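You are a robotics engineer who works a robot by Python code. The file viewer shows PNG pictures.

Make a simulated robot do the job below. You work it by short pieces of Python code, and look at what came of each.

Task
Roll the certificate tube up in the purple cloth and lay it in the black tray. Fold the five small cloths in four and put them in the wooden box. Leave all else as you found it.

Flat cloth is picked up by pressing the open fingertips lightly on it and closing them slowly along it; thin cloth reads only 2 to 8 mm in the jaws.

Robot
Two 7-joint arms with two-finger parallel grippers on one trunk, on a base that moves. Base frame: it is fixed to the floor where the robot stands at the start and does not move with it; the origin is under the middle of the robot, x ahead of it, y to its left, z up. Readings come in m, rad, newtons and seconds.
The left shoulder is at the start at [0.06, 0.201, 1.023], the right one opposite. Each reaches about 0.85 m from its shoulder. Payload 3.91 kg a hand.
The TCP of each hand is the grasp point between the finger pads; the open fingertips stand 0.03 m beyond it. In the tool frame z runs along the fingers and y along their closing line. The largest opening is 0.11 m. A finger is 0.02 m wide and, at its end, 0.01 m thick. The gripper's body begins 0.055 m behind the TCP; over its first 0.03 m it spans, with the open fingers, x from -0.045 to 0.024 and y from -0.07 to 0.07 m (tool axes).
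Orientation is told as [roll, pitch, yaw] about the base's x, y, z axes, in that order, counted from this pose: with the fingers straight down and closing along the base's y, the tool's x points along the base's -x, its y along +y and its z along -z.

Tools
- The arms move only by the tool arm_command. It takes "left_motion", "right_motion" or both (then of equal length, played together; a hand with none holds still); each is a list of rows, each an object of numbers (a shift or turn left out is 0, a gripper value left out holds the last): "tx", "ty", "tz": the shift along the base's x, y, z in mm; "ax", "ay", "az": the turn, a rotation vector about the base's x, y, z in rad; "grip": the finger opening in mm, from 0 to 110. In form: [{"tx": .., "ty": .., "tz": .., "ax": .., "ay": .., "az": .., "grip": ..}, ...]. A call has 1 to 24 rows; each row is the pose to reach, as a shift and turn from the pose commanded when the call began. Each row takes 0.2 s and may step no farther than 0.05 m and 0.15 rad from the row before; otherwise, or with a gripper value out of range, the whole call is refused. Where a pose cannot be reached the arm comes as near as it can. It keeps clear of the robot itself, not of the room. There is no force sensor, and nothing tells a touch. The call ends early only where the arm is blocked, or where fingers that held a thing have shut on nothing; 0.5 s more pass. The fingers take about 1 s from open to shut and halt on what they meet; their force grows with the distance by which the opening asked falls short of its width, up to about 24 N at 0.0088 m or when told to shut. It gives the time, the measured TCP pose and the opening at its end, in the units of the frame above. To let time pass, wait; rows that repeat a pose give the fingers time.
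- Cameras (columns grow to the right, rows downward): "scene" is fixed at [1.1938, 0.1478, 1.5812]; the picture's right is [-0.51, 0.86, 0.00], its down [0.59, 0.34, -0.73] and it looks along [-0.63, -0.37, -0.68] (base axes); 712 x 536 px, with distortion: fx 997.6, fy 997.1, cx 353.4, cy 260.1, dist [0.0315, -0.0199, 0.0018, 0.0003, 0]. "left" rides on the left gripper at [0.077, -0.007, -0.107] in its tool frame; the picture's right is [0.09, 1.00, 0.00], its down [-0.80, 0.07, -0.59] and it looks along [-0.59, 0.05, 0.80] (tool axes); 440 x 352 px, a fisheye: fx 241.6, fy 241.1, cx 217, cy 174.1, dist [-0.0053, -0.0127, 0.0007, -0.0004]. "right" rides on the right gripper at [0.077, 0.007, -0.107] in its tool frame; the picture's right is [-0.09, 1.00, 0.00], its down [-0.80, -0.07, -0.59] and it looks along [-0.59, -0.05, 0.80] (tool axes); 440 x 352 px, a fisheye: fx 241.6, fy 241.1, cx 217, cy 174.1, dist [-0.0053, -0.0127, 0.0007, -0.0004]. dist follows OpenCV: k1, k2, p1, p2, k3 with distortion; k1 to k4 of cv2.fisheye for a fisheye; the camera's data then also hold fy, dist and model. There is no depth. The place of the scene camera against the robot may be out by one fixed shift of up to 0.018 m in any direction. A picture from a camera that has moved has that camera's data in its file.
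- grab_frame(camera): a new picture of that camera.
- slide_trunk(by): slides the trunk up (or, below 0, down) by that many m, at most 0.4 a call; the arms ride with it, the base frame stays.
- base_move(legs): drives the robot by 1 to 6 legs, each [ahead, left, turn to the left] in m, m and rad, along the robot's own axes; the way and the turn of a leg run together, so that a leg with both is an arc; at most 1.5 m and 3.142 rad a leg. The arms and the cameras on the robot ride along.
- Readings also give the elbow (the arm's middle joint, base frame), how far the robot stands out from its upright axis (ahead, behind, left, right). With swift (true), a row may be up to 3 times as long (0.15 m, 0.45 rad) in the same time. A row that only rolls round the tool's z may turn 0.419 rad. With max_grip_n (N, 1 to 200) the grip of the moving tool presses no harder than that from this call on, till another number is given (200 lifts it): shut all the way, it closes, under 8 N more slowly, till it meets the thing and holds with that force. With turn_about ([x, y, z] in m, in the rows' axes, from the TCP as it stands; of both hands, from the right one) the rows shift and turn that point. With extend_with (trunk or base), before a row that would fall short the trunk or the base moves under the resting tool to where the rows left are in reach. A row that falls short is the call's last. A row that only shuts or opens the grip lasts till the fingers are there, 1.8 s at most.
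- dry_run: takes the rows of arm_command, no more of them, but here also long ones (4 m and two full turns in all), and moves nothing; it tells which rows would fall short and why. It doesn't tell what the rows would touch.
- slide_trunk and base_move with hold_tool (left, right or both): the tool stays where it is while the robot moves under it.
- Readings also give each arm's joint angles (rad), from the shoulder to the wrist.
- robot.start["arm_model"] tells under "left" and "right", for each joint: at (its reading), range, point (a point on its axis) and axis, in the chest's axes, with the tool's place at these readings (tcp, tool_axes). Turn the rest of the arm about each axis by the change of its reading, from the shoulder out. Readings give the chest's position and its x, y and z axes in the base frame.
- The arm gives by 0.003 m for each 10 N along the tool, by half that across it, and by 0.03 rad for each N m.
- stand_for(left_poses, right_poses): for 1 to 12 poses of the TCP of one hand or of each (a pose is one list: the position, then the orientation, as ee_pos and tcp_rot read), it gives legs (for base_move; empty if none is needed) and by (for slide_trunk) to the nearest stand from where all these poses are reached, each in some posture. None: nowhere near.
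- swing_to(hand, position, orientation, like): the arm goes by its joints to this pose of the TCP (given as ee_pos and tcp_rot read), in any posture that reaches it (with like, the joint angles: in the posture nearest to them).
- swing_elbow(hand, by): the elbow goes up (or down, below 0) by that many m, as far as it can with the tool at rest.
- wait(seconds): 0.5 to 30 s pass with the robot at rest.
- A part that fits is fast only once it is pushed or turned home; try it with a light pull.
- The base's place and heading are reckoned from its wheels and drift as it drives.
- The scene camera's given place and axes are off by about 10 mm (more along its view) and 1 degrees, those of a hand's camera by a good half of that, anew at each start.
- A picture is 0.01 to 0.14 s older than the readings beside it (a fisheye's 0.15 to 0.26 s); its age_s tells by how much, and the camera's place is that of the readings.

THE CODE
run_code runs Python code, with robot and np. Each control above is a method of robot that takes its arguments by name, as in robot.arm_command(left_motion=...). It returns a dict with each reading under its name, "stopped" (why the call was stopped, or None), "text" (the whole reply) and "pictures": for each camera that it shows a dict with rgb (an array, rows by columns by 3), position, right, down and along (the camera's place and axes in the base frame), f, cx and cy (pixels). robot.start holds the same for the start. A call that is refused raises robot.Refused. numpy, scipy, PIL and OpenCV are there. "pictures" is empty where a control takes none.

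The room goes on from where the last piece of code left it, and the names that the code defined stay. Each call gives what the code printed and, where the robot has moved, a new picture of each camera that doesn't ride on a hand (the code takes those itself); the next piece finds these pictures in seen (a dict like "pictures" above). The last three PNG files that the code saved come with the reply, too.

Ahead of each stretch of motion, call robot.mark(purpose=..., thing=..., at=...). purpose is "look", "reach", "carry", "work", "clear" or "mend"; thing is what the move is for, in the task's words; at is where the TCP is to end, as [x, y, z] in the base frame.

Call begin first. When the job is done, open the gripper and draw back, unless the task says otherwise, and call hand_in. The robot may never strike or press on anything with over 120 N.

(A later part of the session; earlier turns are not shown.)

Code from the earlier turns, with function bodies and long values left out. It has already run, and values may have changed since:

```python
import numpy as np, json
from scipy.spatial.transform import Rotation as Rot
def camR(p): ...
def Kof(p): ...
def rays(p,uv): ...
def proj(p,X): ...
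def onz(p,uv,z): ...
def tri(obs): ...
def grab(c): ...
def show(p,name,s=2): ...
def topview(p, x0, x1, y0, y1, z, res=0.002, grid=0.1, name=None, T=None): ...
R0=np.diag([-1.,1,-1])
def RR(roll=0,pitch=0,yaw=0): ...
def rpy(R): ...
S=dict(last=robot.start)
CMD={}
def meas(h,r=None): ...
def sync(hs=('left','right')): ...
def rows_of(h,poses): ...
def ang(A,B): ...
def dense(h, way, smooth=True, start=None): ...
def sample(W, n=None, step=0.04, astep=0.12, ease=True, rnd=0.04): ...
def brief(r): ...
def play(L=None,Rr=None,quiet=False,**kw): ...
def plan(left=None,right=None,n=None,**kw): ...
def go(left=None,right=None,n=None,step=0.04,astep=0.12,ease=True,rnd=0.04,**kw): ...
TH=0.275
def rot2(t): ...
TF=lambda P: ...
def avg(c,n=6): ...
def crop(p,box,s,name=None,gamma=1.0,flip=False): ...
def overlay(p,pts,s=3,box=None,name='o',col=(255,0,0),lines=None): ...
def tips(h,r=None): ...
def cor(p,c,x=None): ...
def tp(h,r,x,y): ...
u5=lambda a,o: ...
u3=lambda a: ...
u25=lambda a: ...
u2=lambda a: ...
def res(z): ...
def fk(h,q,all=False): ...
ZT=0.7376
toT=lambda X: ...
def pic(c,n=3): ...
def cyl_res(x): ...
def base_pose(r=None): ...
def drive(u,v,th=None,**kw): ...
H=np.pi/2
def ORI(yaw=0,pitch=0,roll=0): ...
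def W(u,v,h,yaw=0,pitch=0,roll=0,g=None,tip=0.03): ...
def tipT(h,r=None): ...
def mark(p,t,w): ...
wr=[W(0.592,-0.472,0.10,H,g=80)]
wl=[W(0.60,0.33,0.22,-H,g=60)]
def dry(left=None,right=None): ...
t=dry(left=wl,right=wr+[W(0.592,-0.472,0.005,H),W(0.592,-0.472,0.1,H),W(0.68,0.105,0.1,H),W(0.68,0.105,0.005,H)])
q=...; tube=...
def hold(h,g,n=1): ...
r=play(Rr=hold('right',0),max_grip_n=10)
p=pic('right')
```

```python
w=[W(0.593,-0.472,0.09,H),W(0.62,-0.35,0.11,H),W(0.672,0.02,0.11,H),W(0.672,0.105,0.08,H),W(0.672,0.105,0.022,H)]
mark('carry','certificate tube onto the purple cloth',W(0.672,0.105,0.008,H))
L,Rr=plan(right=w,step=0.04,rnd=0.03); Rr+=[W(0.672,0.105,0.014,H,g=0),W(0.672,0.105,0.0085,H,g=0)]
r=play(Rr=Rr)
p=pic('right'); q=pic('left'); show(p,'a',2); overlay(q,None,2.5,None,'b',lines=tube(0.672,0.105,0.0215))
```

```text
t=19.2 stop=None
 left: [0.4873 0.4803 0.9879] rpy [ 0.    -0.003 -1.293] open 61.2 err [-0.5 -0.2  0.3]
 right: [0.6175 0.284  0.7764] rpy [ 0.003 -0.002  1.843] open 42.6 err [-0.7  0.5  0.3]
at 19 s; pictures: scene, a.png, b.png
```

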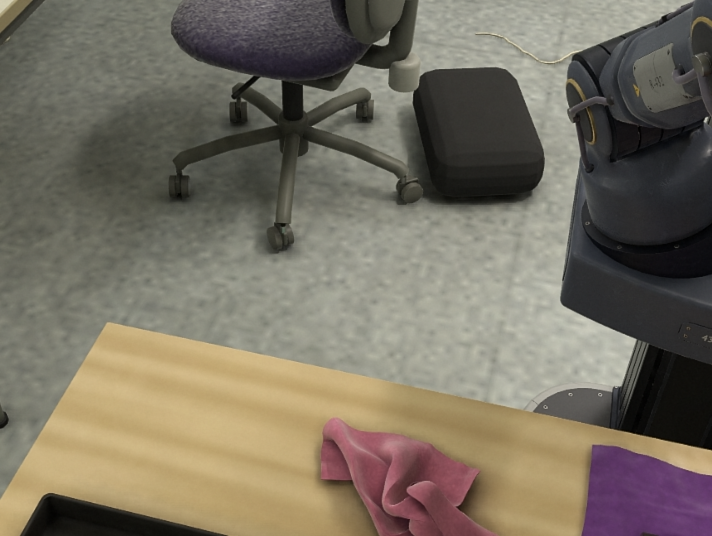

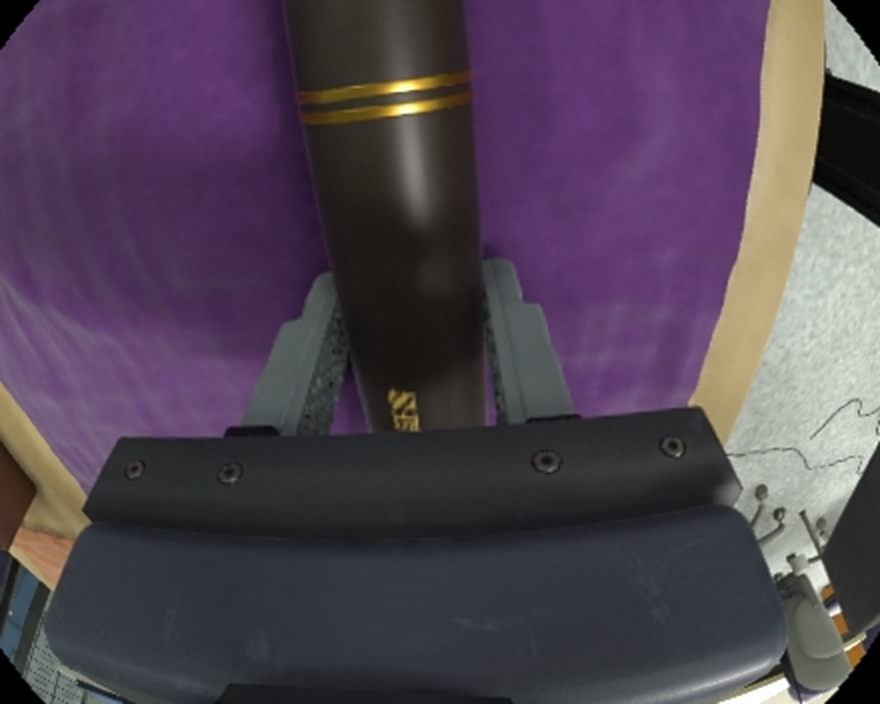

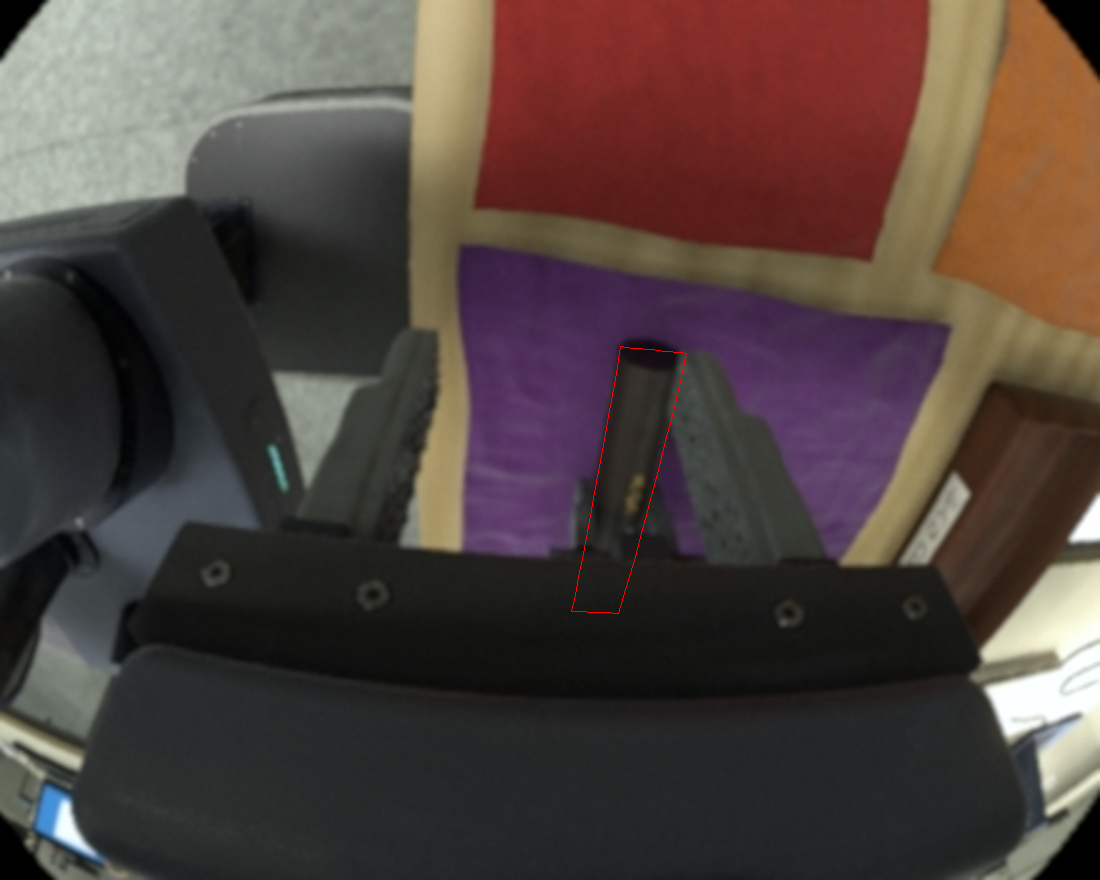

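```python
mark('clear','certificate tube',W(0.672,0.105,0.07,H))
r=play(Rr=hold('right',58),max_grip_n=200)
mark('reach','near edge of the purple cloth',W(0.574,-0.04,0.0,H))
r=go(right=[W(0.672,0.105,0.075,H,g=58),W(0.60,-0.02,0.08,H,g=40),W(0.574,-0.04,0.04,H,g=36)],left=[W(0.585,0.29,0.16,-H,g=50),W(0.576,0.25,0.04,-H,g=36)],rnd=0.03)
p=pic('right'); q=pic('left')
def foot(h,u,v,o=0.036,yaw=H): 
    p,R,_=W(u,v,0,yaw); o/=2
    return [[p+R@np.array([x,s*y,0.03]) for x,y in ((.01,o),(.01,o+.01),(-.01,o+.01),(-.01,o),(.01,o))] for s in (-1,1)]
overlay(p,None,2.5,None,'a',lines=foot('right',0.574,-0.04)+tube(0.672,0.105,0.0215)); overlay(q,None,2.5,None,'b',lines=foot('left',0.576,0.25)+tube(0.672,0.105,0.0215))
```

```text
t=20.0 stop=None
 left: [0.4873 0.4803 0.9879] rpy [ 0.    -0.003 -1.293] open 61.2 err [-0.5 -0.2  0.3]
 right: [0.6178 0.2832 0.7756] rpy [ 0.005 -0.002  1.843] open 57.4 err [-0.4 -0.3 -0.5]
t=22.7 stop=None
 left: [0.4862 0.3972 0.8083] rpy [-0.002 -0.005 -1.292] open 37.2 err [-0.3  0.2  0.7]
 right: [0.563  0.1165 0.8077] rpy [ 0.002 -0.005  1.843] open 37.6 err [-0.3 -0.9  0.1]
at 23 s; pictures: scene, a.png, b.png
```

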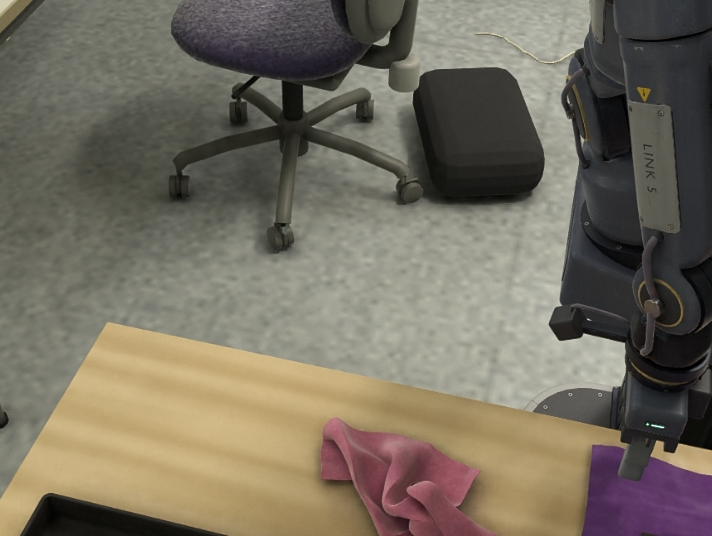

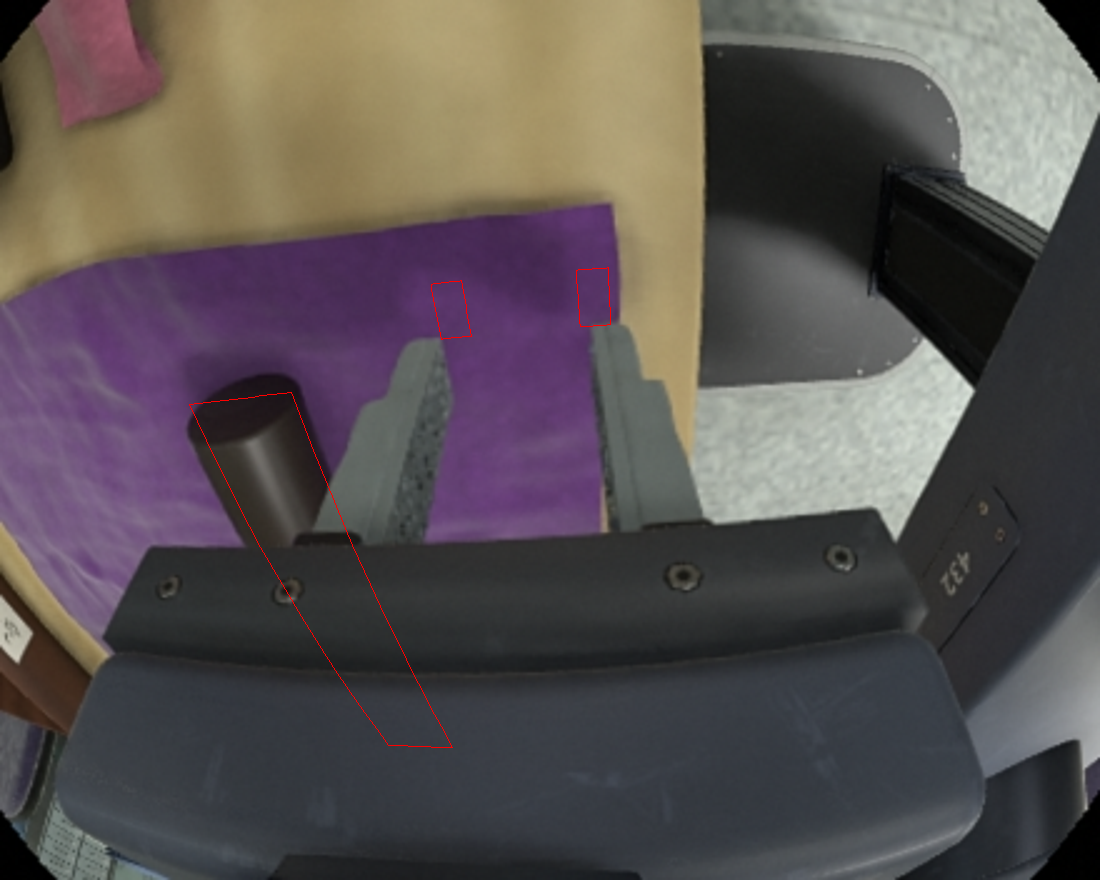

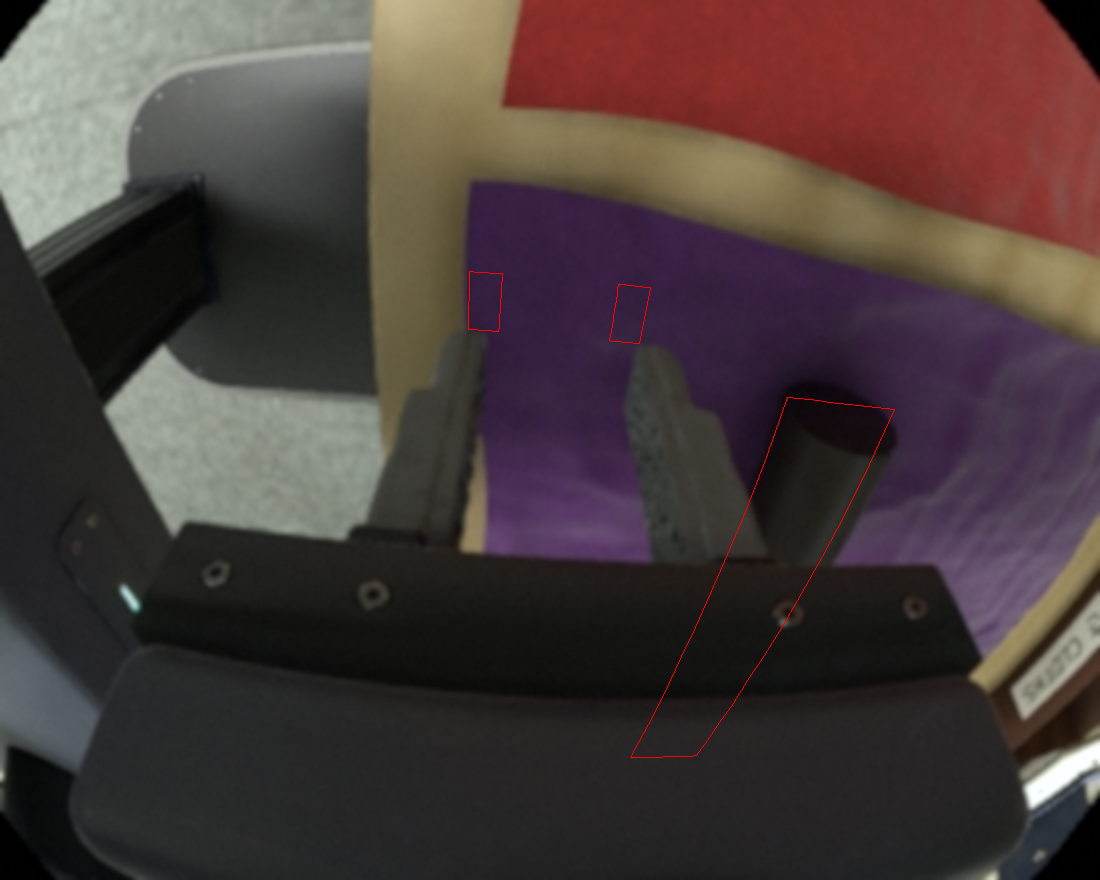

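```python
r=play(L=[W(0.573,0.252,h,-H,g=36) for h in (0.018,0.006,0.002,-0.0005)],Rr=[W(0.569,-0.042,h,H,g=36) for h in (0.018,0.006,0.002,-0.0005)])
print(tipT('left'),tipT('right'))
p=pic('right'); q=pic('left'); show(p,'a',2); show(q,'b',2)
```

```text
t=24.4 stop=None
 left: [0.4821 0.398  0.7714] rpy [-0.002 -0.004 -1.293] open 36.1 err [-0.9 -0.1  4.3]
 right: [0.5586 0.1133 0.7713] rpy [ 0.002 -0.004  1.843] open 35.3 err [-0.4 -0.8  4.2]
[0.5720012  0.25201228 0.0038003 ] [ 0.56831732 -0.04252318  0.0037003 ]
at 25 s; pictures: scene, a.png, b.png
```

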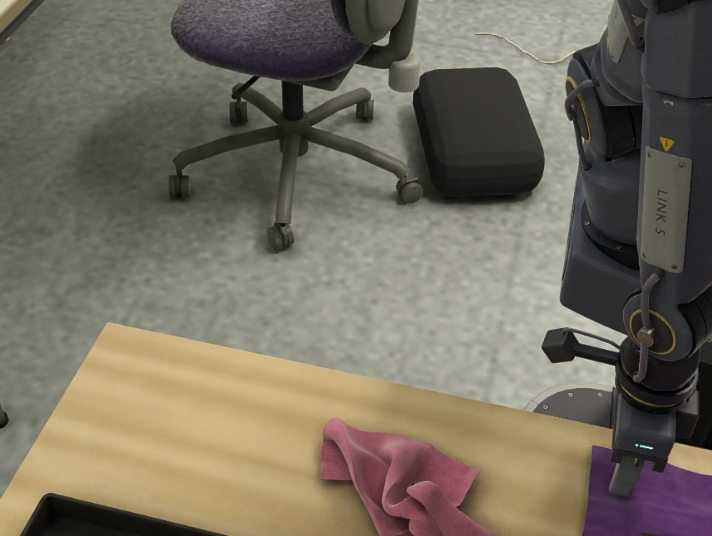

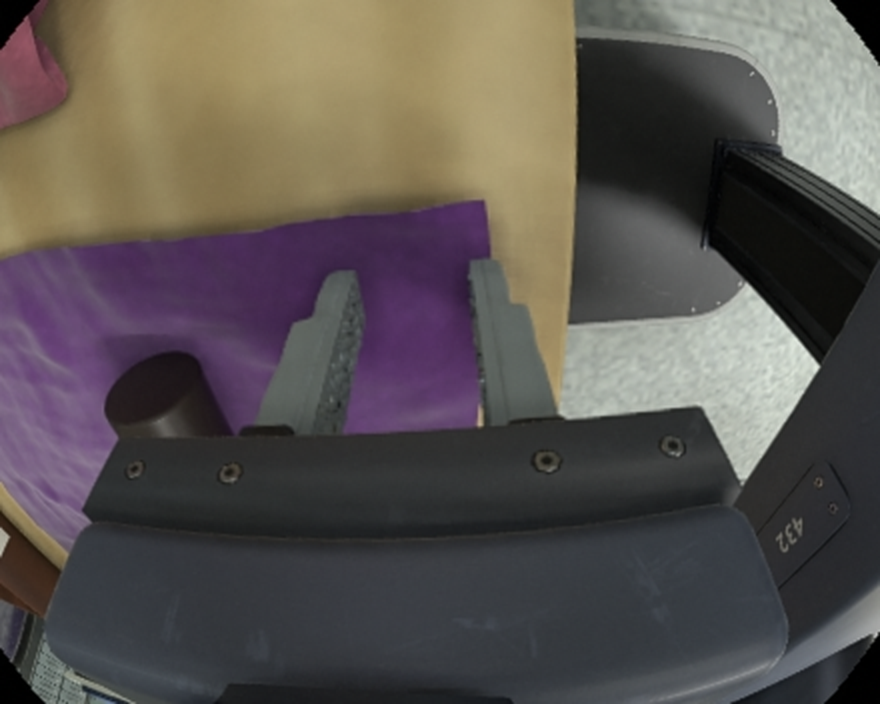

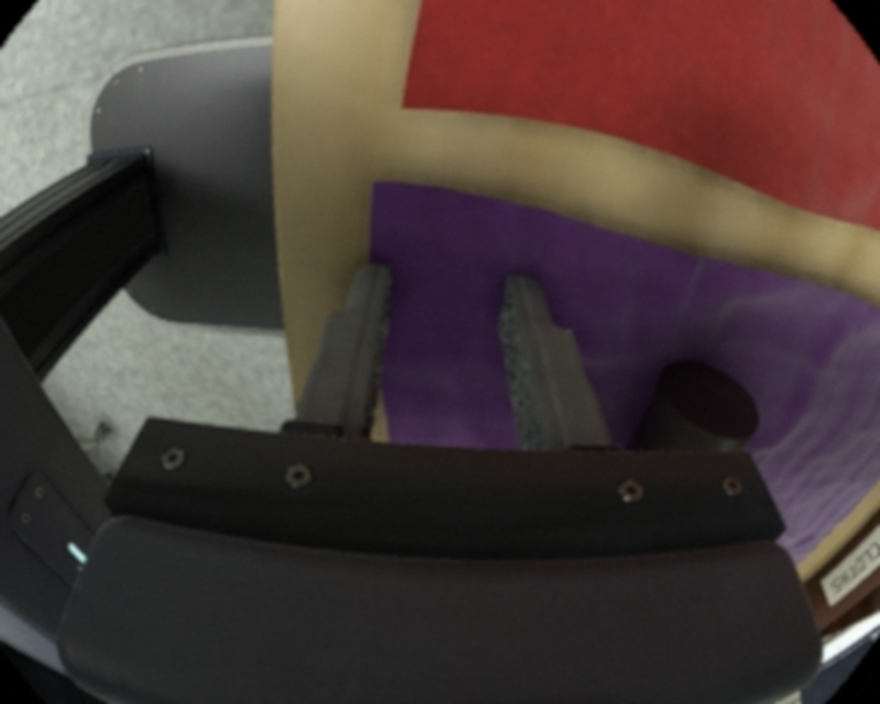

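```python
ZT=0.740
def pinch_rows(u,v,yaw,o,d=(1,0),h=0.0,n=5,frac=0.5,pitch=0,roll=0):
    # close from o mm while shifting along d so that the inner finger stays put
    out=[]
    for i in range(1,n+2):
        g=o*max(0,1-i/n); s=frac*o/1000*min(1,(i-1)/n)
        out.append(W(u+d[0]*s,v+d[1]*s,h,yaw,pitch,roll,g=g))
    return out
mark('work','pinch the near edge of the purple cloth',W(0.585,-0.042,0.0,H))
r=play(L=pinch_rows(0.573,0.252,-H,36,frac=0.4),Rr=pinch_rows(0.569,-0.042,H,36,frac=0.4))
p=pic('right'); q=pic('left'); show(p,'a',2); show(q,'b',2); crop(pic('scene'),(560,400,712,536),6,'c')
```

```text
t=26.7 stop=None
 left: [0.4964 0.4023 0.7742] rpy [-0.007 -0.004 -1.293] open 0.0 err [-0.5  0.3  4.2]
 right: [0.5727 0.1168 0.7745] rpy [ 0.003 -0.005  1.841] open 0.0 err [-0.2 -1.2  4.5]
at 27 s; pictures: scene, a.png, b.png, c.png
```

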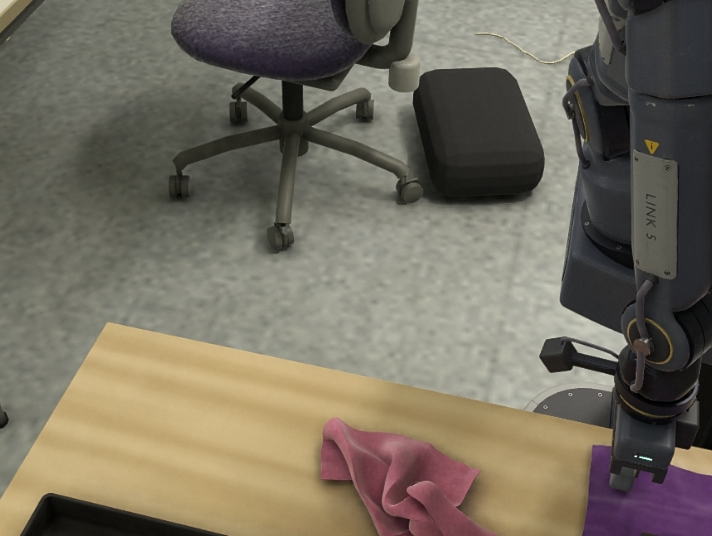

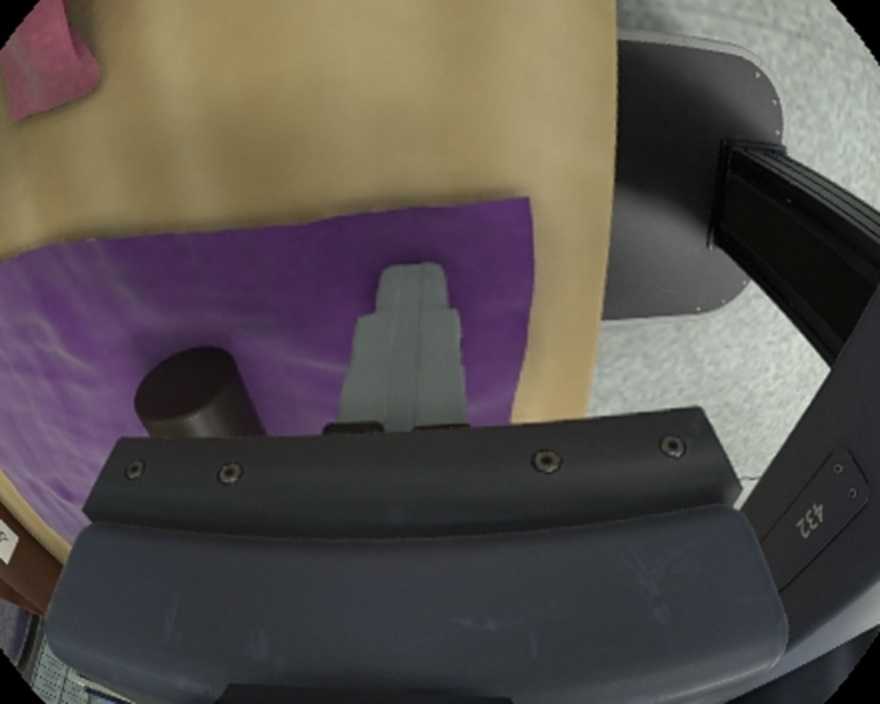

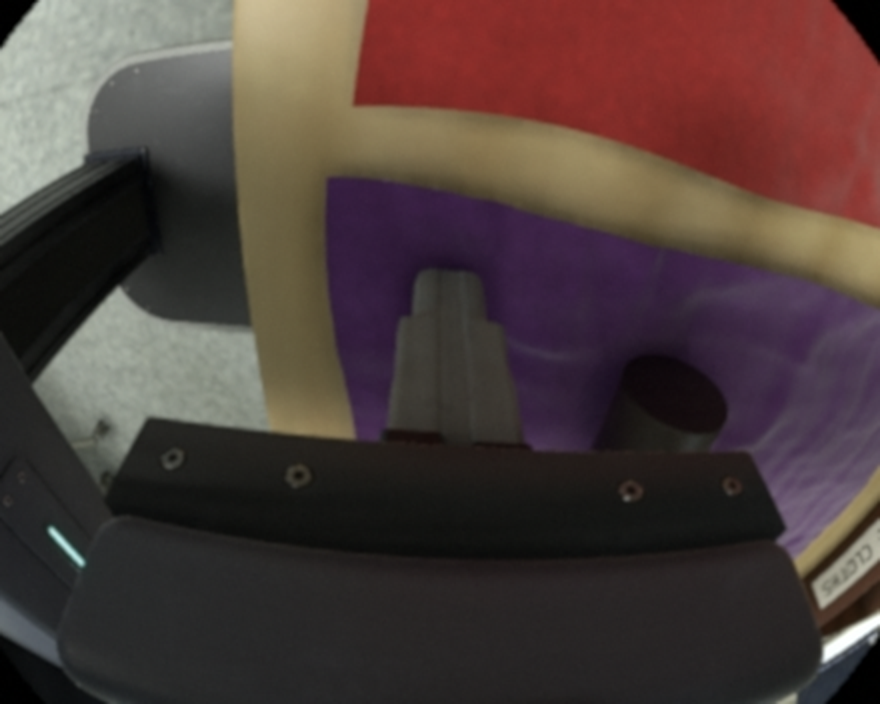

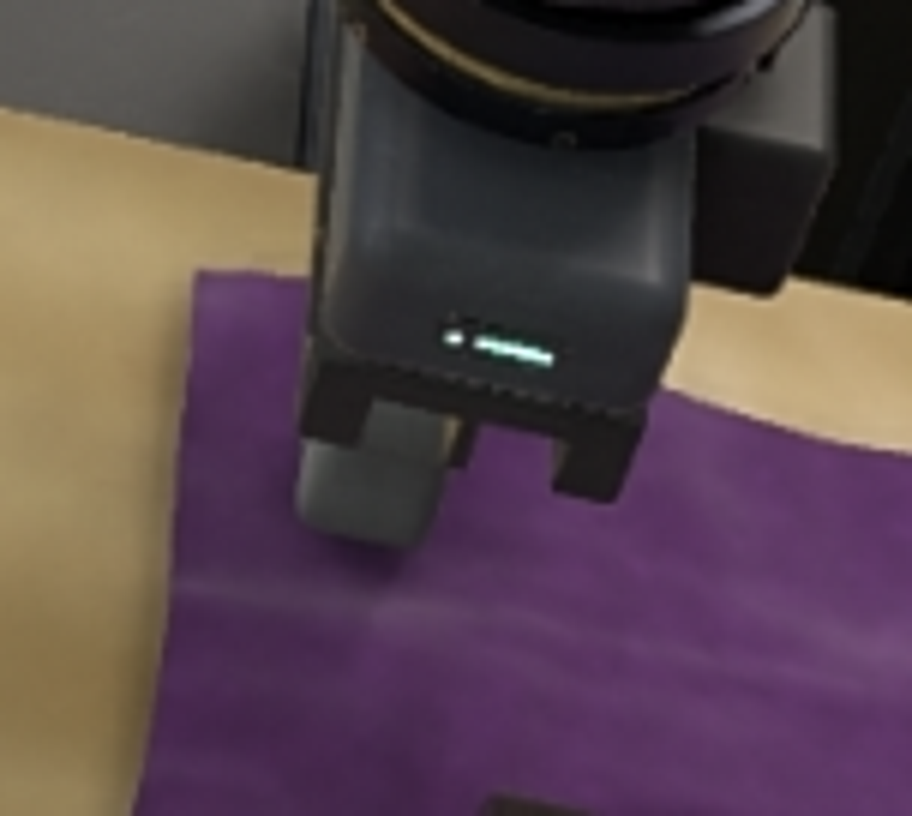

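```python
print(S['last']['text'])
def resync(th=0.002):
    for h in ('left','right'):
        p,R=meas(h)
        if np.linalg.norm(p-CMD[h][0])>th: CMD[h]=(p-[0,0,0.0003],CMD[h][1] if ang(R,CMD[h][1])<0.02 else R); print('resync',h)
resync()
mark('mend','pinch the near edge of the purple cloth',W(0.585,-0.042,0.0,H))
def seq(u,v,yaw):
    return [W(u+0.007,v,0.006,yaw,g=25),W(u,v,0.006,yaw,g=38),W(u,v,0.005,yaw,g=38),W(u,v,0.002,yaw,g=38),W(u,v,-0.0003,yaw,g=38)]+pinch_rows(u,v,yaw,38,frac=0.4,h=-0.0003)+[W(u+0.0152,v,-0.0003,yaw,g=0),W(u+0.0152,v,0.001,yaw,g=0)]
r=play(L=seq(0.574,0.252,-H),Rr=seq(0.570,-0.042,H))
print(tipT('left'),tipT('right'))
p=pic('right'); q=pic('left'); show(p,'a',2); show(q,'b',2); crop(pic('scene'),(560,400,712,536),6,'c')
```

```text
clock: 26.7
left_ee_pos: [0.4964, 0.4023, 0.7742]
left_tcp_rot: [-0.007, -0.004, -1.293]
left_opening: 0.0
left_joint angles: [-0.426, 0.77, -0.339, 2.267, -0.497, 0.227, -0.913]
left_elbow: [0.432, 0.43, 1.284]
right_ee_pos: [0.5727, 0.1168, 0.7745]
right_tcp_rot: [0.003, -0.005, 1.841]
right_opening: 0.0
right_joint angles: [-0.333, 0.747, -0.22, 2.286, -0.824, 0.262, -0.583]
right_elbow: [0.548, 0.037, 1.281]
left joints allow a turn about the tool's z of: [2.793, -5.585]
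right joints allow a turn about the tool's z of: [5.585, -2.793]
trunk travel left (down, up): [-0.467, 0.123]
robot x, y, heading: [0.2228, 0.1692, 0.275]
stands out: [0.38, 0.29, 0.29, 0.29]
chest position: [0.2239, 0.1692, 1.0225]
chest axes: [[0.9613, 0.2755, -0.0017], [-0.2755, 0.9613, 0.0], [0.0017, 0.0005, 1.0]]
resync left
resync right
t=30.7 stop=None
 left: [0.4989 0.4022 0.7715] rpy [-0.005 -0.005 -1.293] open 1.9 err [ 0.3 -0.3  0.5]
 right: [0.575  0.1191 0.7713] rpy [ 0.007 -0.005  1.84 ] open 1.9 err [0.4 0.6 0.3]
[0.58922053 0.25146223 0.00150075] [ 0.5855266  -0.04136344  0.00130111]
at 31 s; pictures: scene, a.png, b.png, c.png
```

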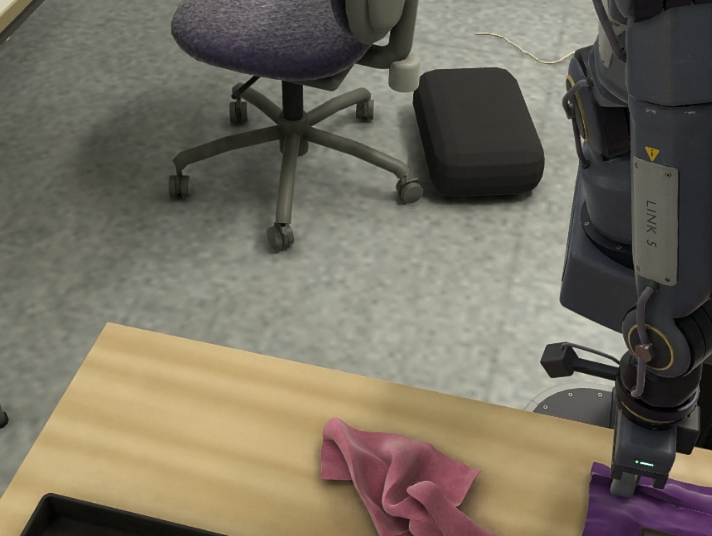

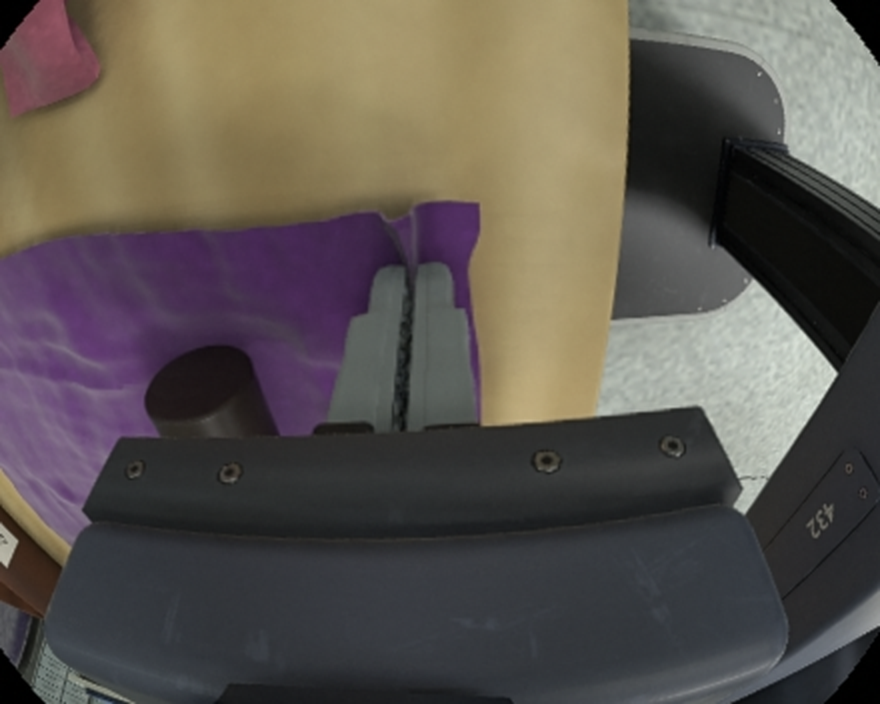

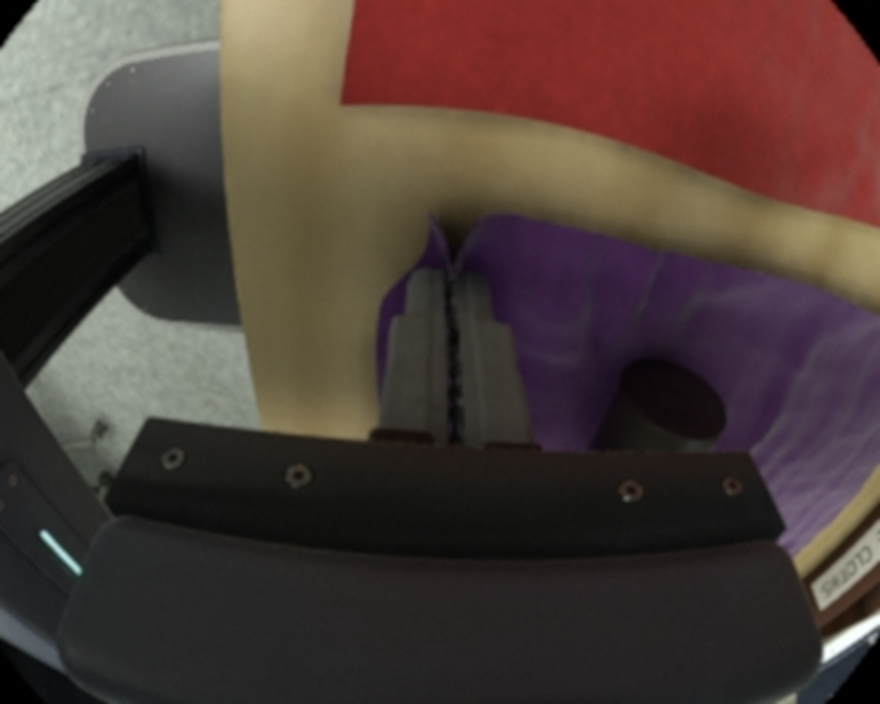

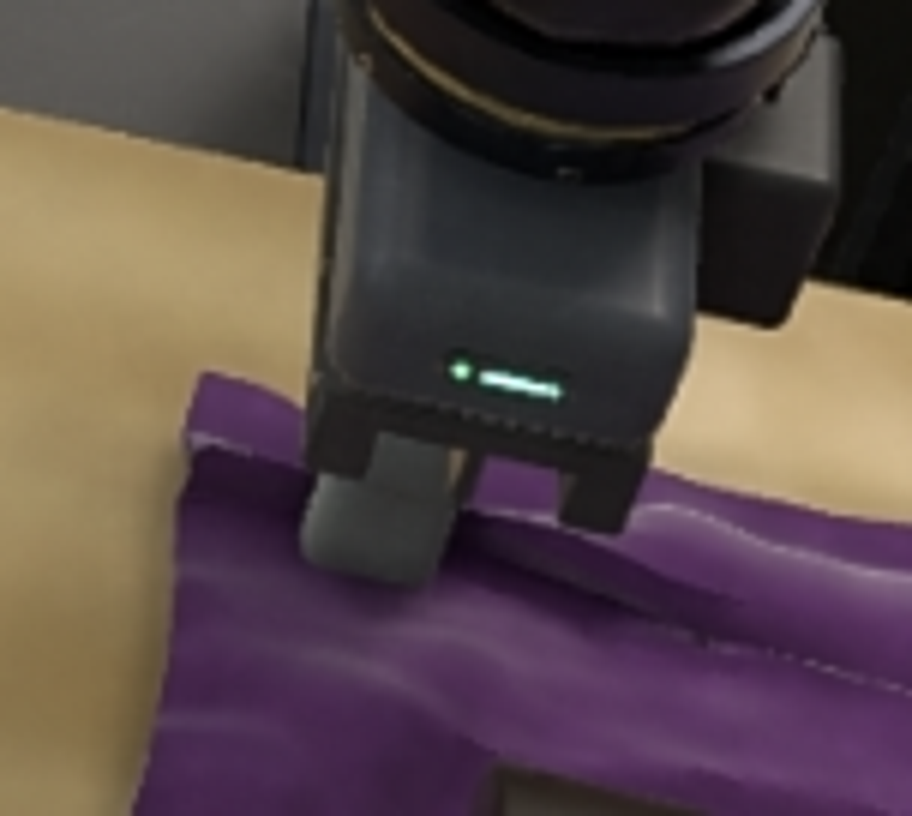

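```python
def flap(v,yaw,du):
    pts=[(0.590,0.018,0.0),(0.598,0.038,0.05),(0.612,0.055,0.13),(0.630,0.067,0.22),(0.650,0.072,0.32),(0.670,0.068,0.42),(0.686,0.060,0.52),(0.698,0.051,0.6),(0.704,0.044,0.65)]
    return [W(u+du*(1-i/8),v,h,yaw,pitch=p,g=0) for i,(u,h,p) in enumerate(pts)]
L=flap(0.252,-H,0.003); Rr=flap(-0.042,H,0)
t=dry(left=L,right=Rr); print(t)
if 'every row' in t:
    mark('work','fold the purple cloth over the tube',Rr[-1])
    r=play(L=L,Rr=Rr)
    p=pic('right'); q=pic('left'); show(p,'a',2); show(q,'b',2); crop(pic('scene'),(560,400,712,536),6,'c')
```

```text
every row is in reach
t=33.3 stop=None
 left: [0.6264 0.4379 0.808 ] rpy [-0.649 -0.005 -1.29 ] open 1.9 err [-0.2 -0.7  0.1]
 right: [0.7062 0.1559 0.8076] rpy [0.648 0.    1.839] open 1.9 err [-0.2  0.2 -0.3]
at 33 s; pictures: scene, a.png, b.png, c.png
```

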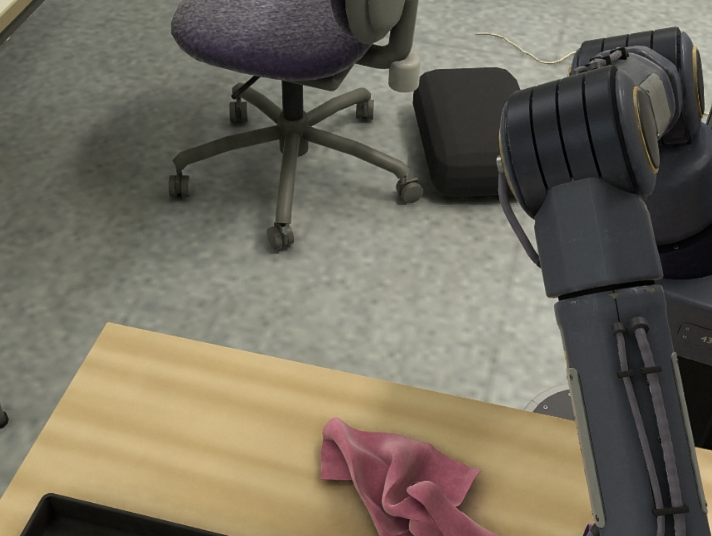

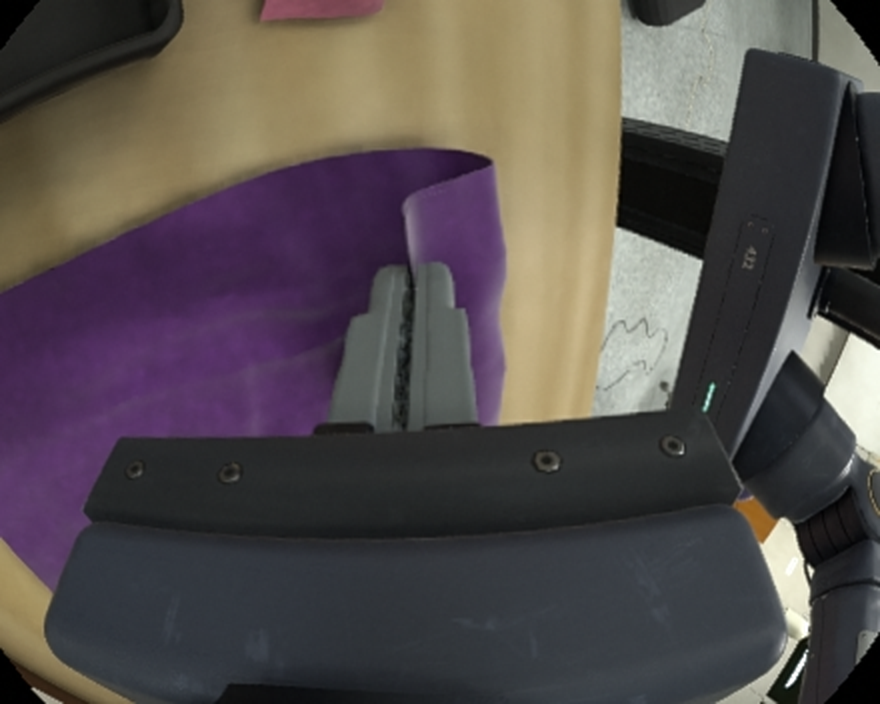

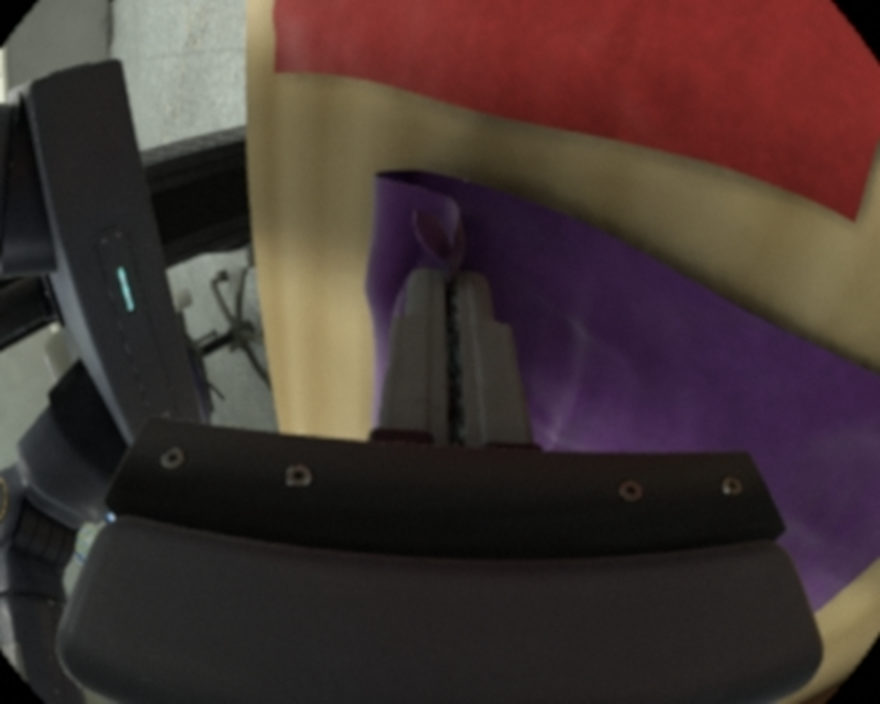

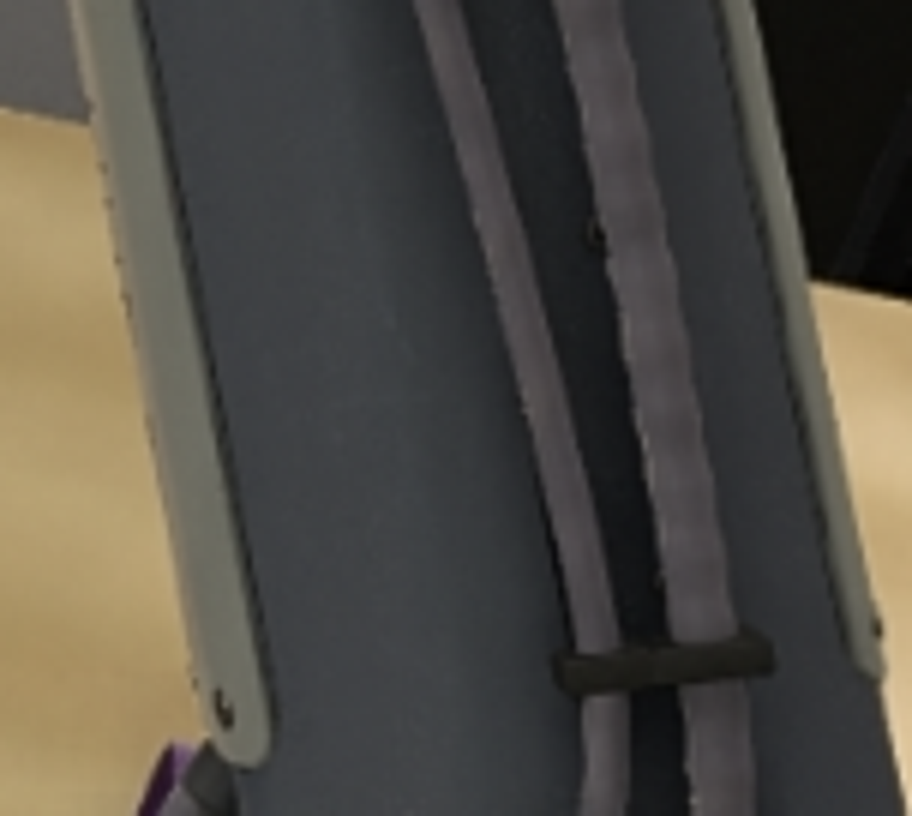

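```python
def tang_u(p,uv,r,side):
    # u of the axis (along v, at height r) of a cylinder that the ray grazes; side -1: ray passes on its near side
    d=toT(rays(p,[uv])[0]); o=toT(p['position']); d2=np.array([d[0],d[2]]); d2/=np.linalg.norm(d2)
    n=np.array([-d2[1],d2[0]]); n=n*np.sign(n[0])
    u=o[0]+(-side*r-n[1]*(ZT+r-o[2]))/n[0]
    t=((np.array([u,ZT+r])-o[[0,2]])@d2)/np.hypot(d[0],d[2])
    return round(u,4),round(o[1]+t*d[1],3)
for uv in ((505,260),(502,340),(504,410)): print(tang_u(p,u2(uv),0.0235,-1))
for uv in ((367,280),(374,340),(376,410)): print(tang_u(q,u2(uv),0.0235,-1))
crop(p,(170,60,290,220),6,'a',0.7); crop(q,(160,70,280,230),6,'b',0.6)
```

```text
(np.float64(0.6766), np.float64(-0.036))
(np.float64(0.6791), np.float64(0.001))
(np.float64(0.6782), np.float64(0.043))
(np.float64(0.6813), np.float64(0.24))
(np.float64(0.6856), np.float64(0.214))
(np.float64(0.6872), np.float64(0.175))
at 33 s; pictures: a.png, b.png
```

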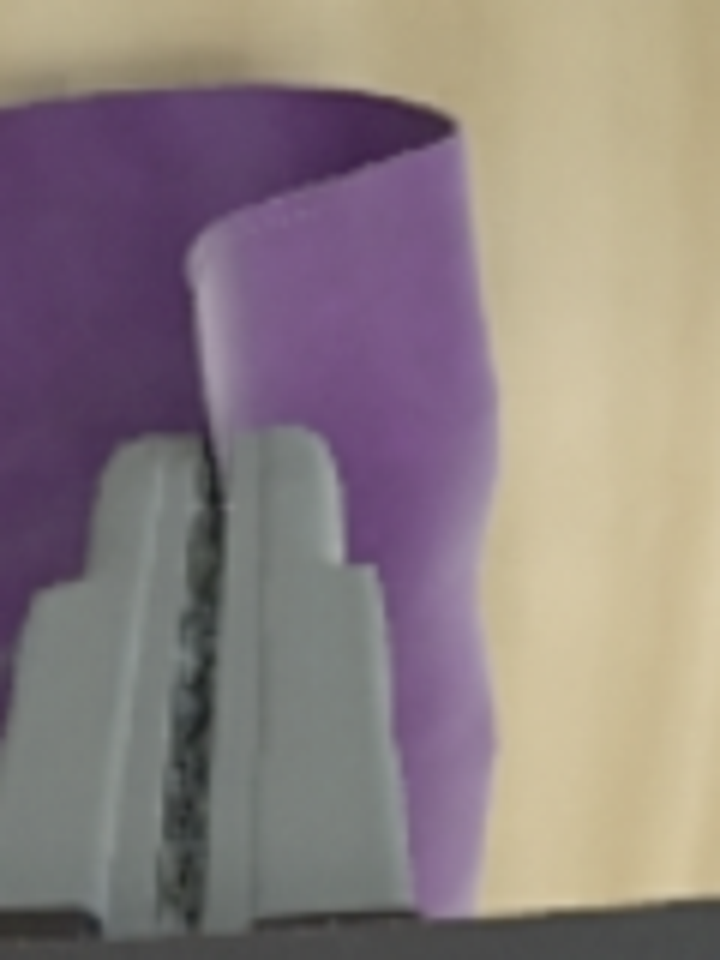

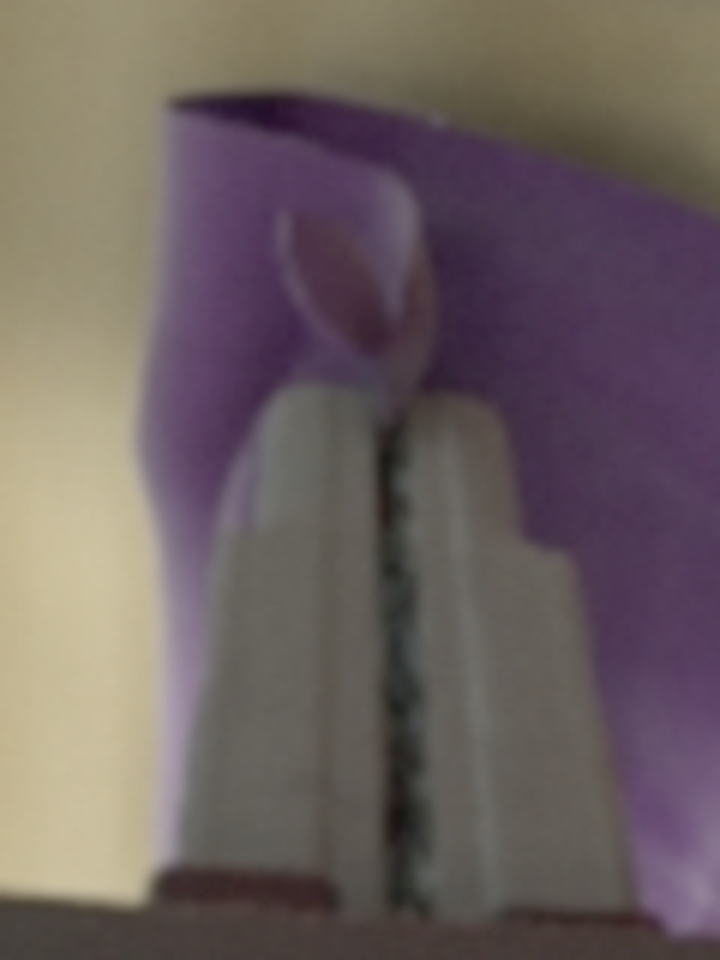

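```python
def rel(v,yaw):
    return [W(0.710,v,0.038,yaw,0.72,g=0),W(0.714,v,0.032,yaw,0.78,g=0),W(0.714,v,0.032,yaw,0.78,g=22),W(0.714,v,0.032,yaw,0.78,g=22),W(0.718,v,0.032,yaw,0.78,g=22),W(0.732,v,0.034,yaw,0.75,g=22),W(0.748,v,0.045,yaw,0.68,g=22)]
mark('clear','purple cloth',W(0.748,-0.042,0.045,H))
r=play(L=rel(0.252,-H),Rr=rel(-0.042,H))
mark('reach','tube in the purple cloth',W(0.67,0.015,0.09,H))
r=go(left=[W(0.74,0.24,0.095,-H,0.45,g=26),W(0.675,0.195,0.09,-H,g=26)],right=[W(0.74,-0.03,0.095,H,0.45,g=26),W(0.675,0.015,0.09,H,g=26)],rnd=0.02)
p=pic('right'); q=pic('left'); show(p,'a',2.5); show(q,'b',2.5)
```

```text
t=35.8 stop=None
 left: [0.6698 0.4501 0.8085] rpy [-0.681  0.    -1.29 ] open 22.0 err [ 0.2 -0.7  0.2]
 right: [0.7501 0.1688 0.8079] rpy [ 0.679 -0.003  1.838] open 22.0 err [ 0.6  1.  -0.4]
t=37.6 stop=None
 left: [0.5969 0.3707 0.8598] rpy [-0.003 -0.004 -1.292] open 25.8 err [ 0.2 -0.3 -0.2]
 right: [0.6464 0.1987 0.8598] rpy [ 0.    -0.002  1.843] open 25.8 err [ 0.8  1.  -0.2]
at 38 s; pictures: scene, a.png, b.png
```

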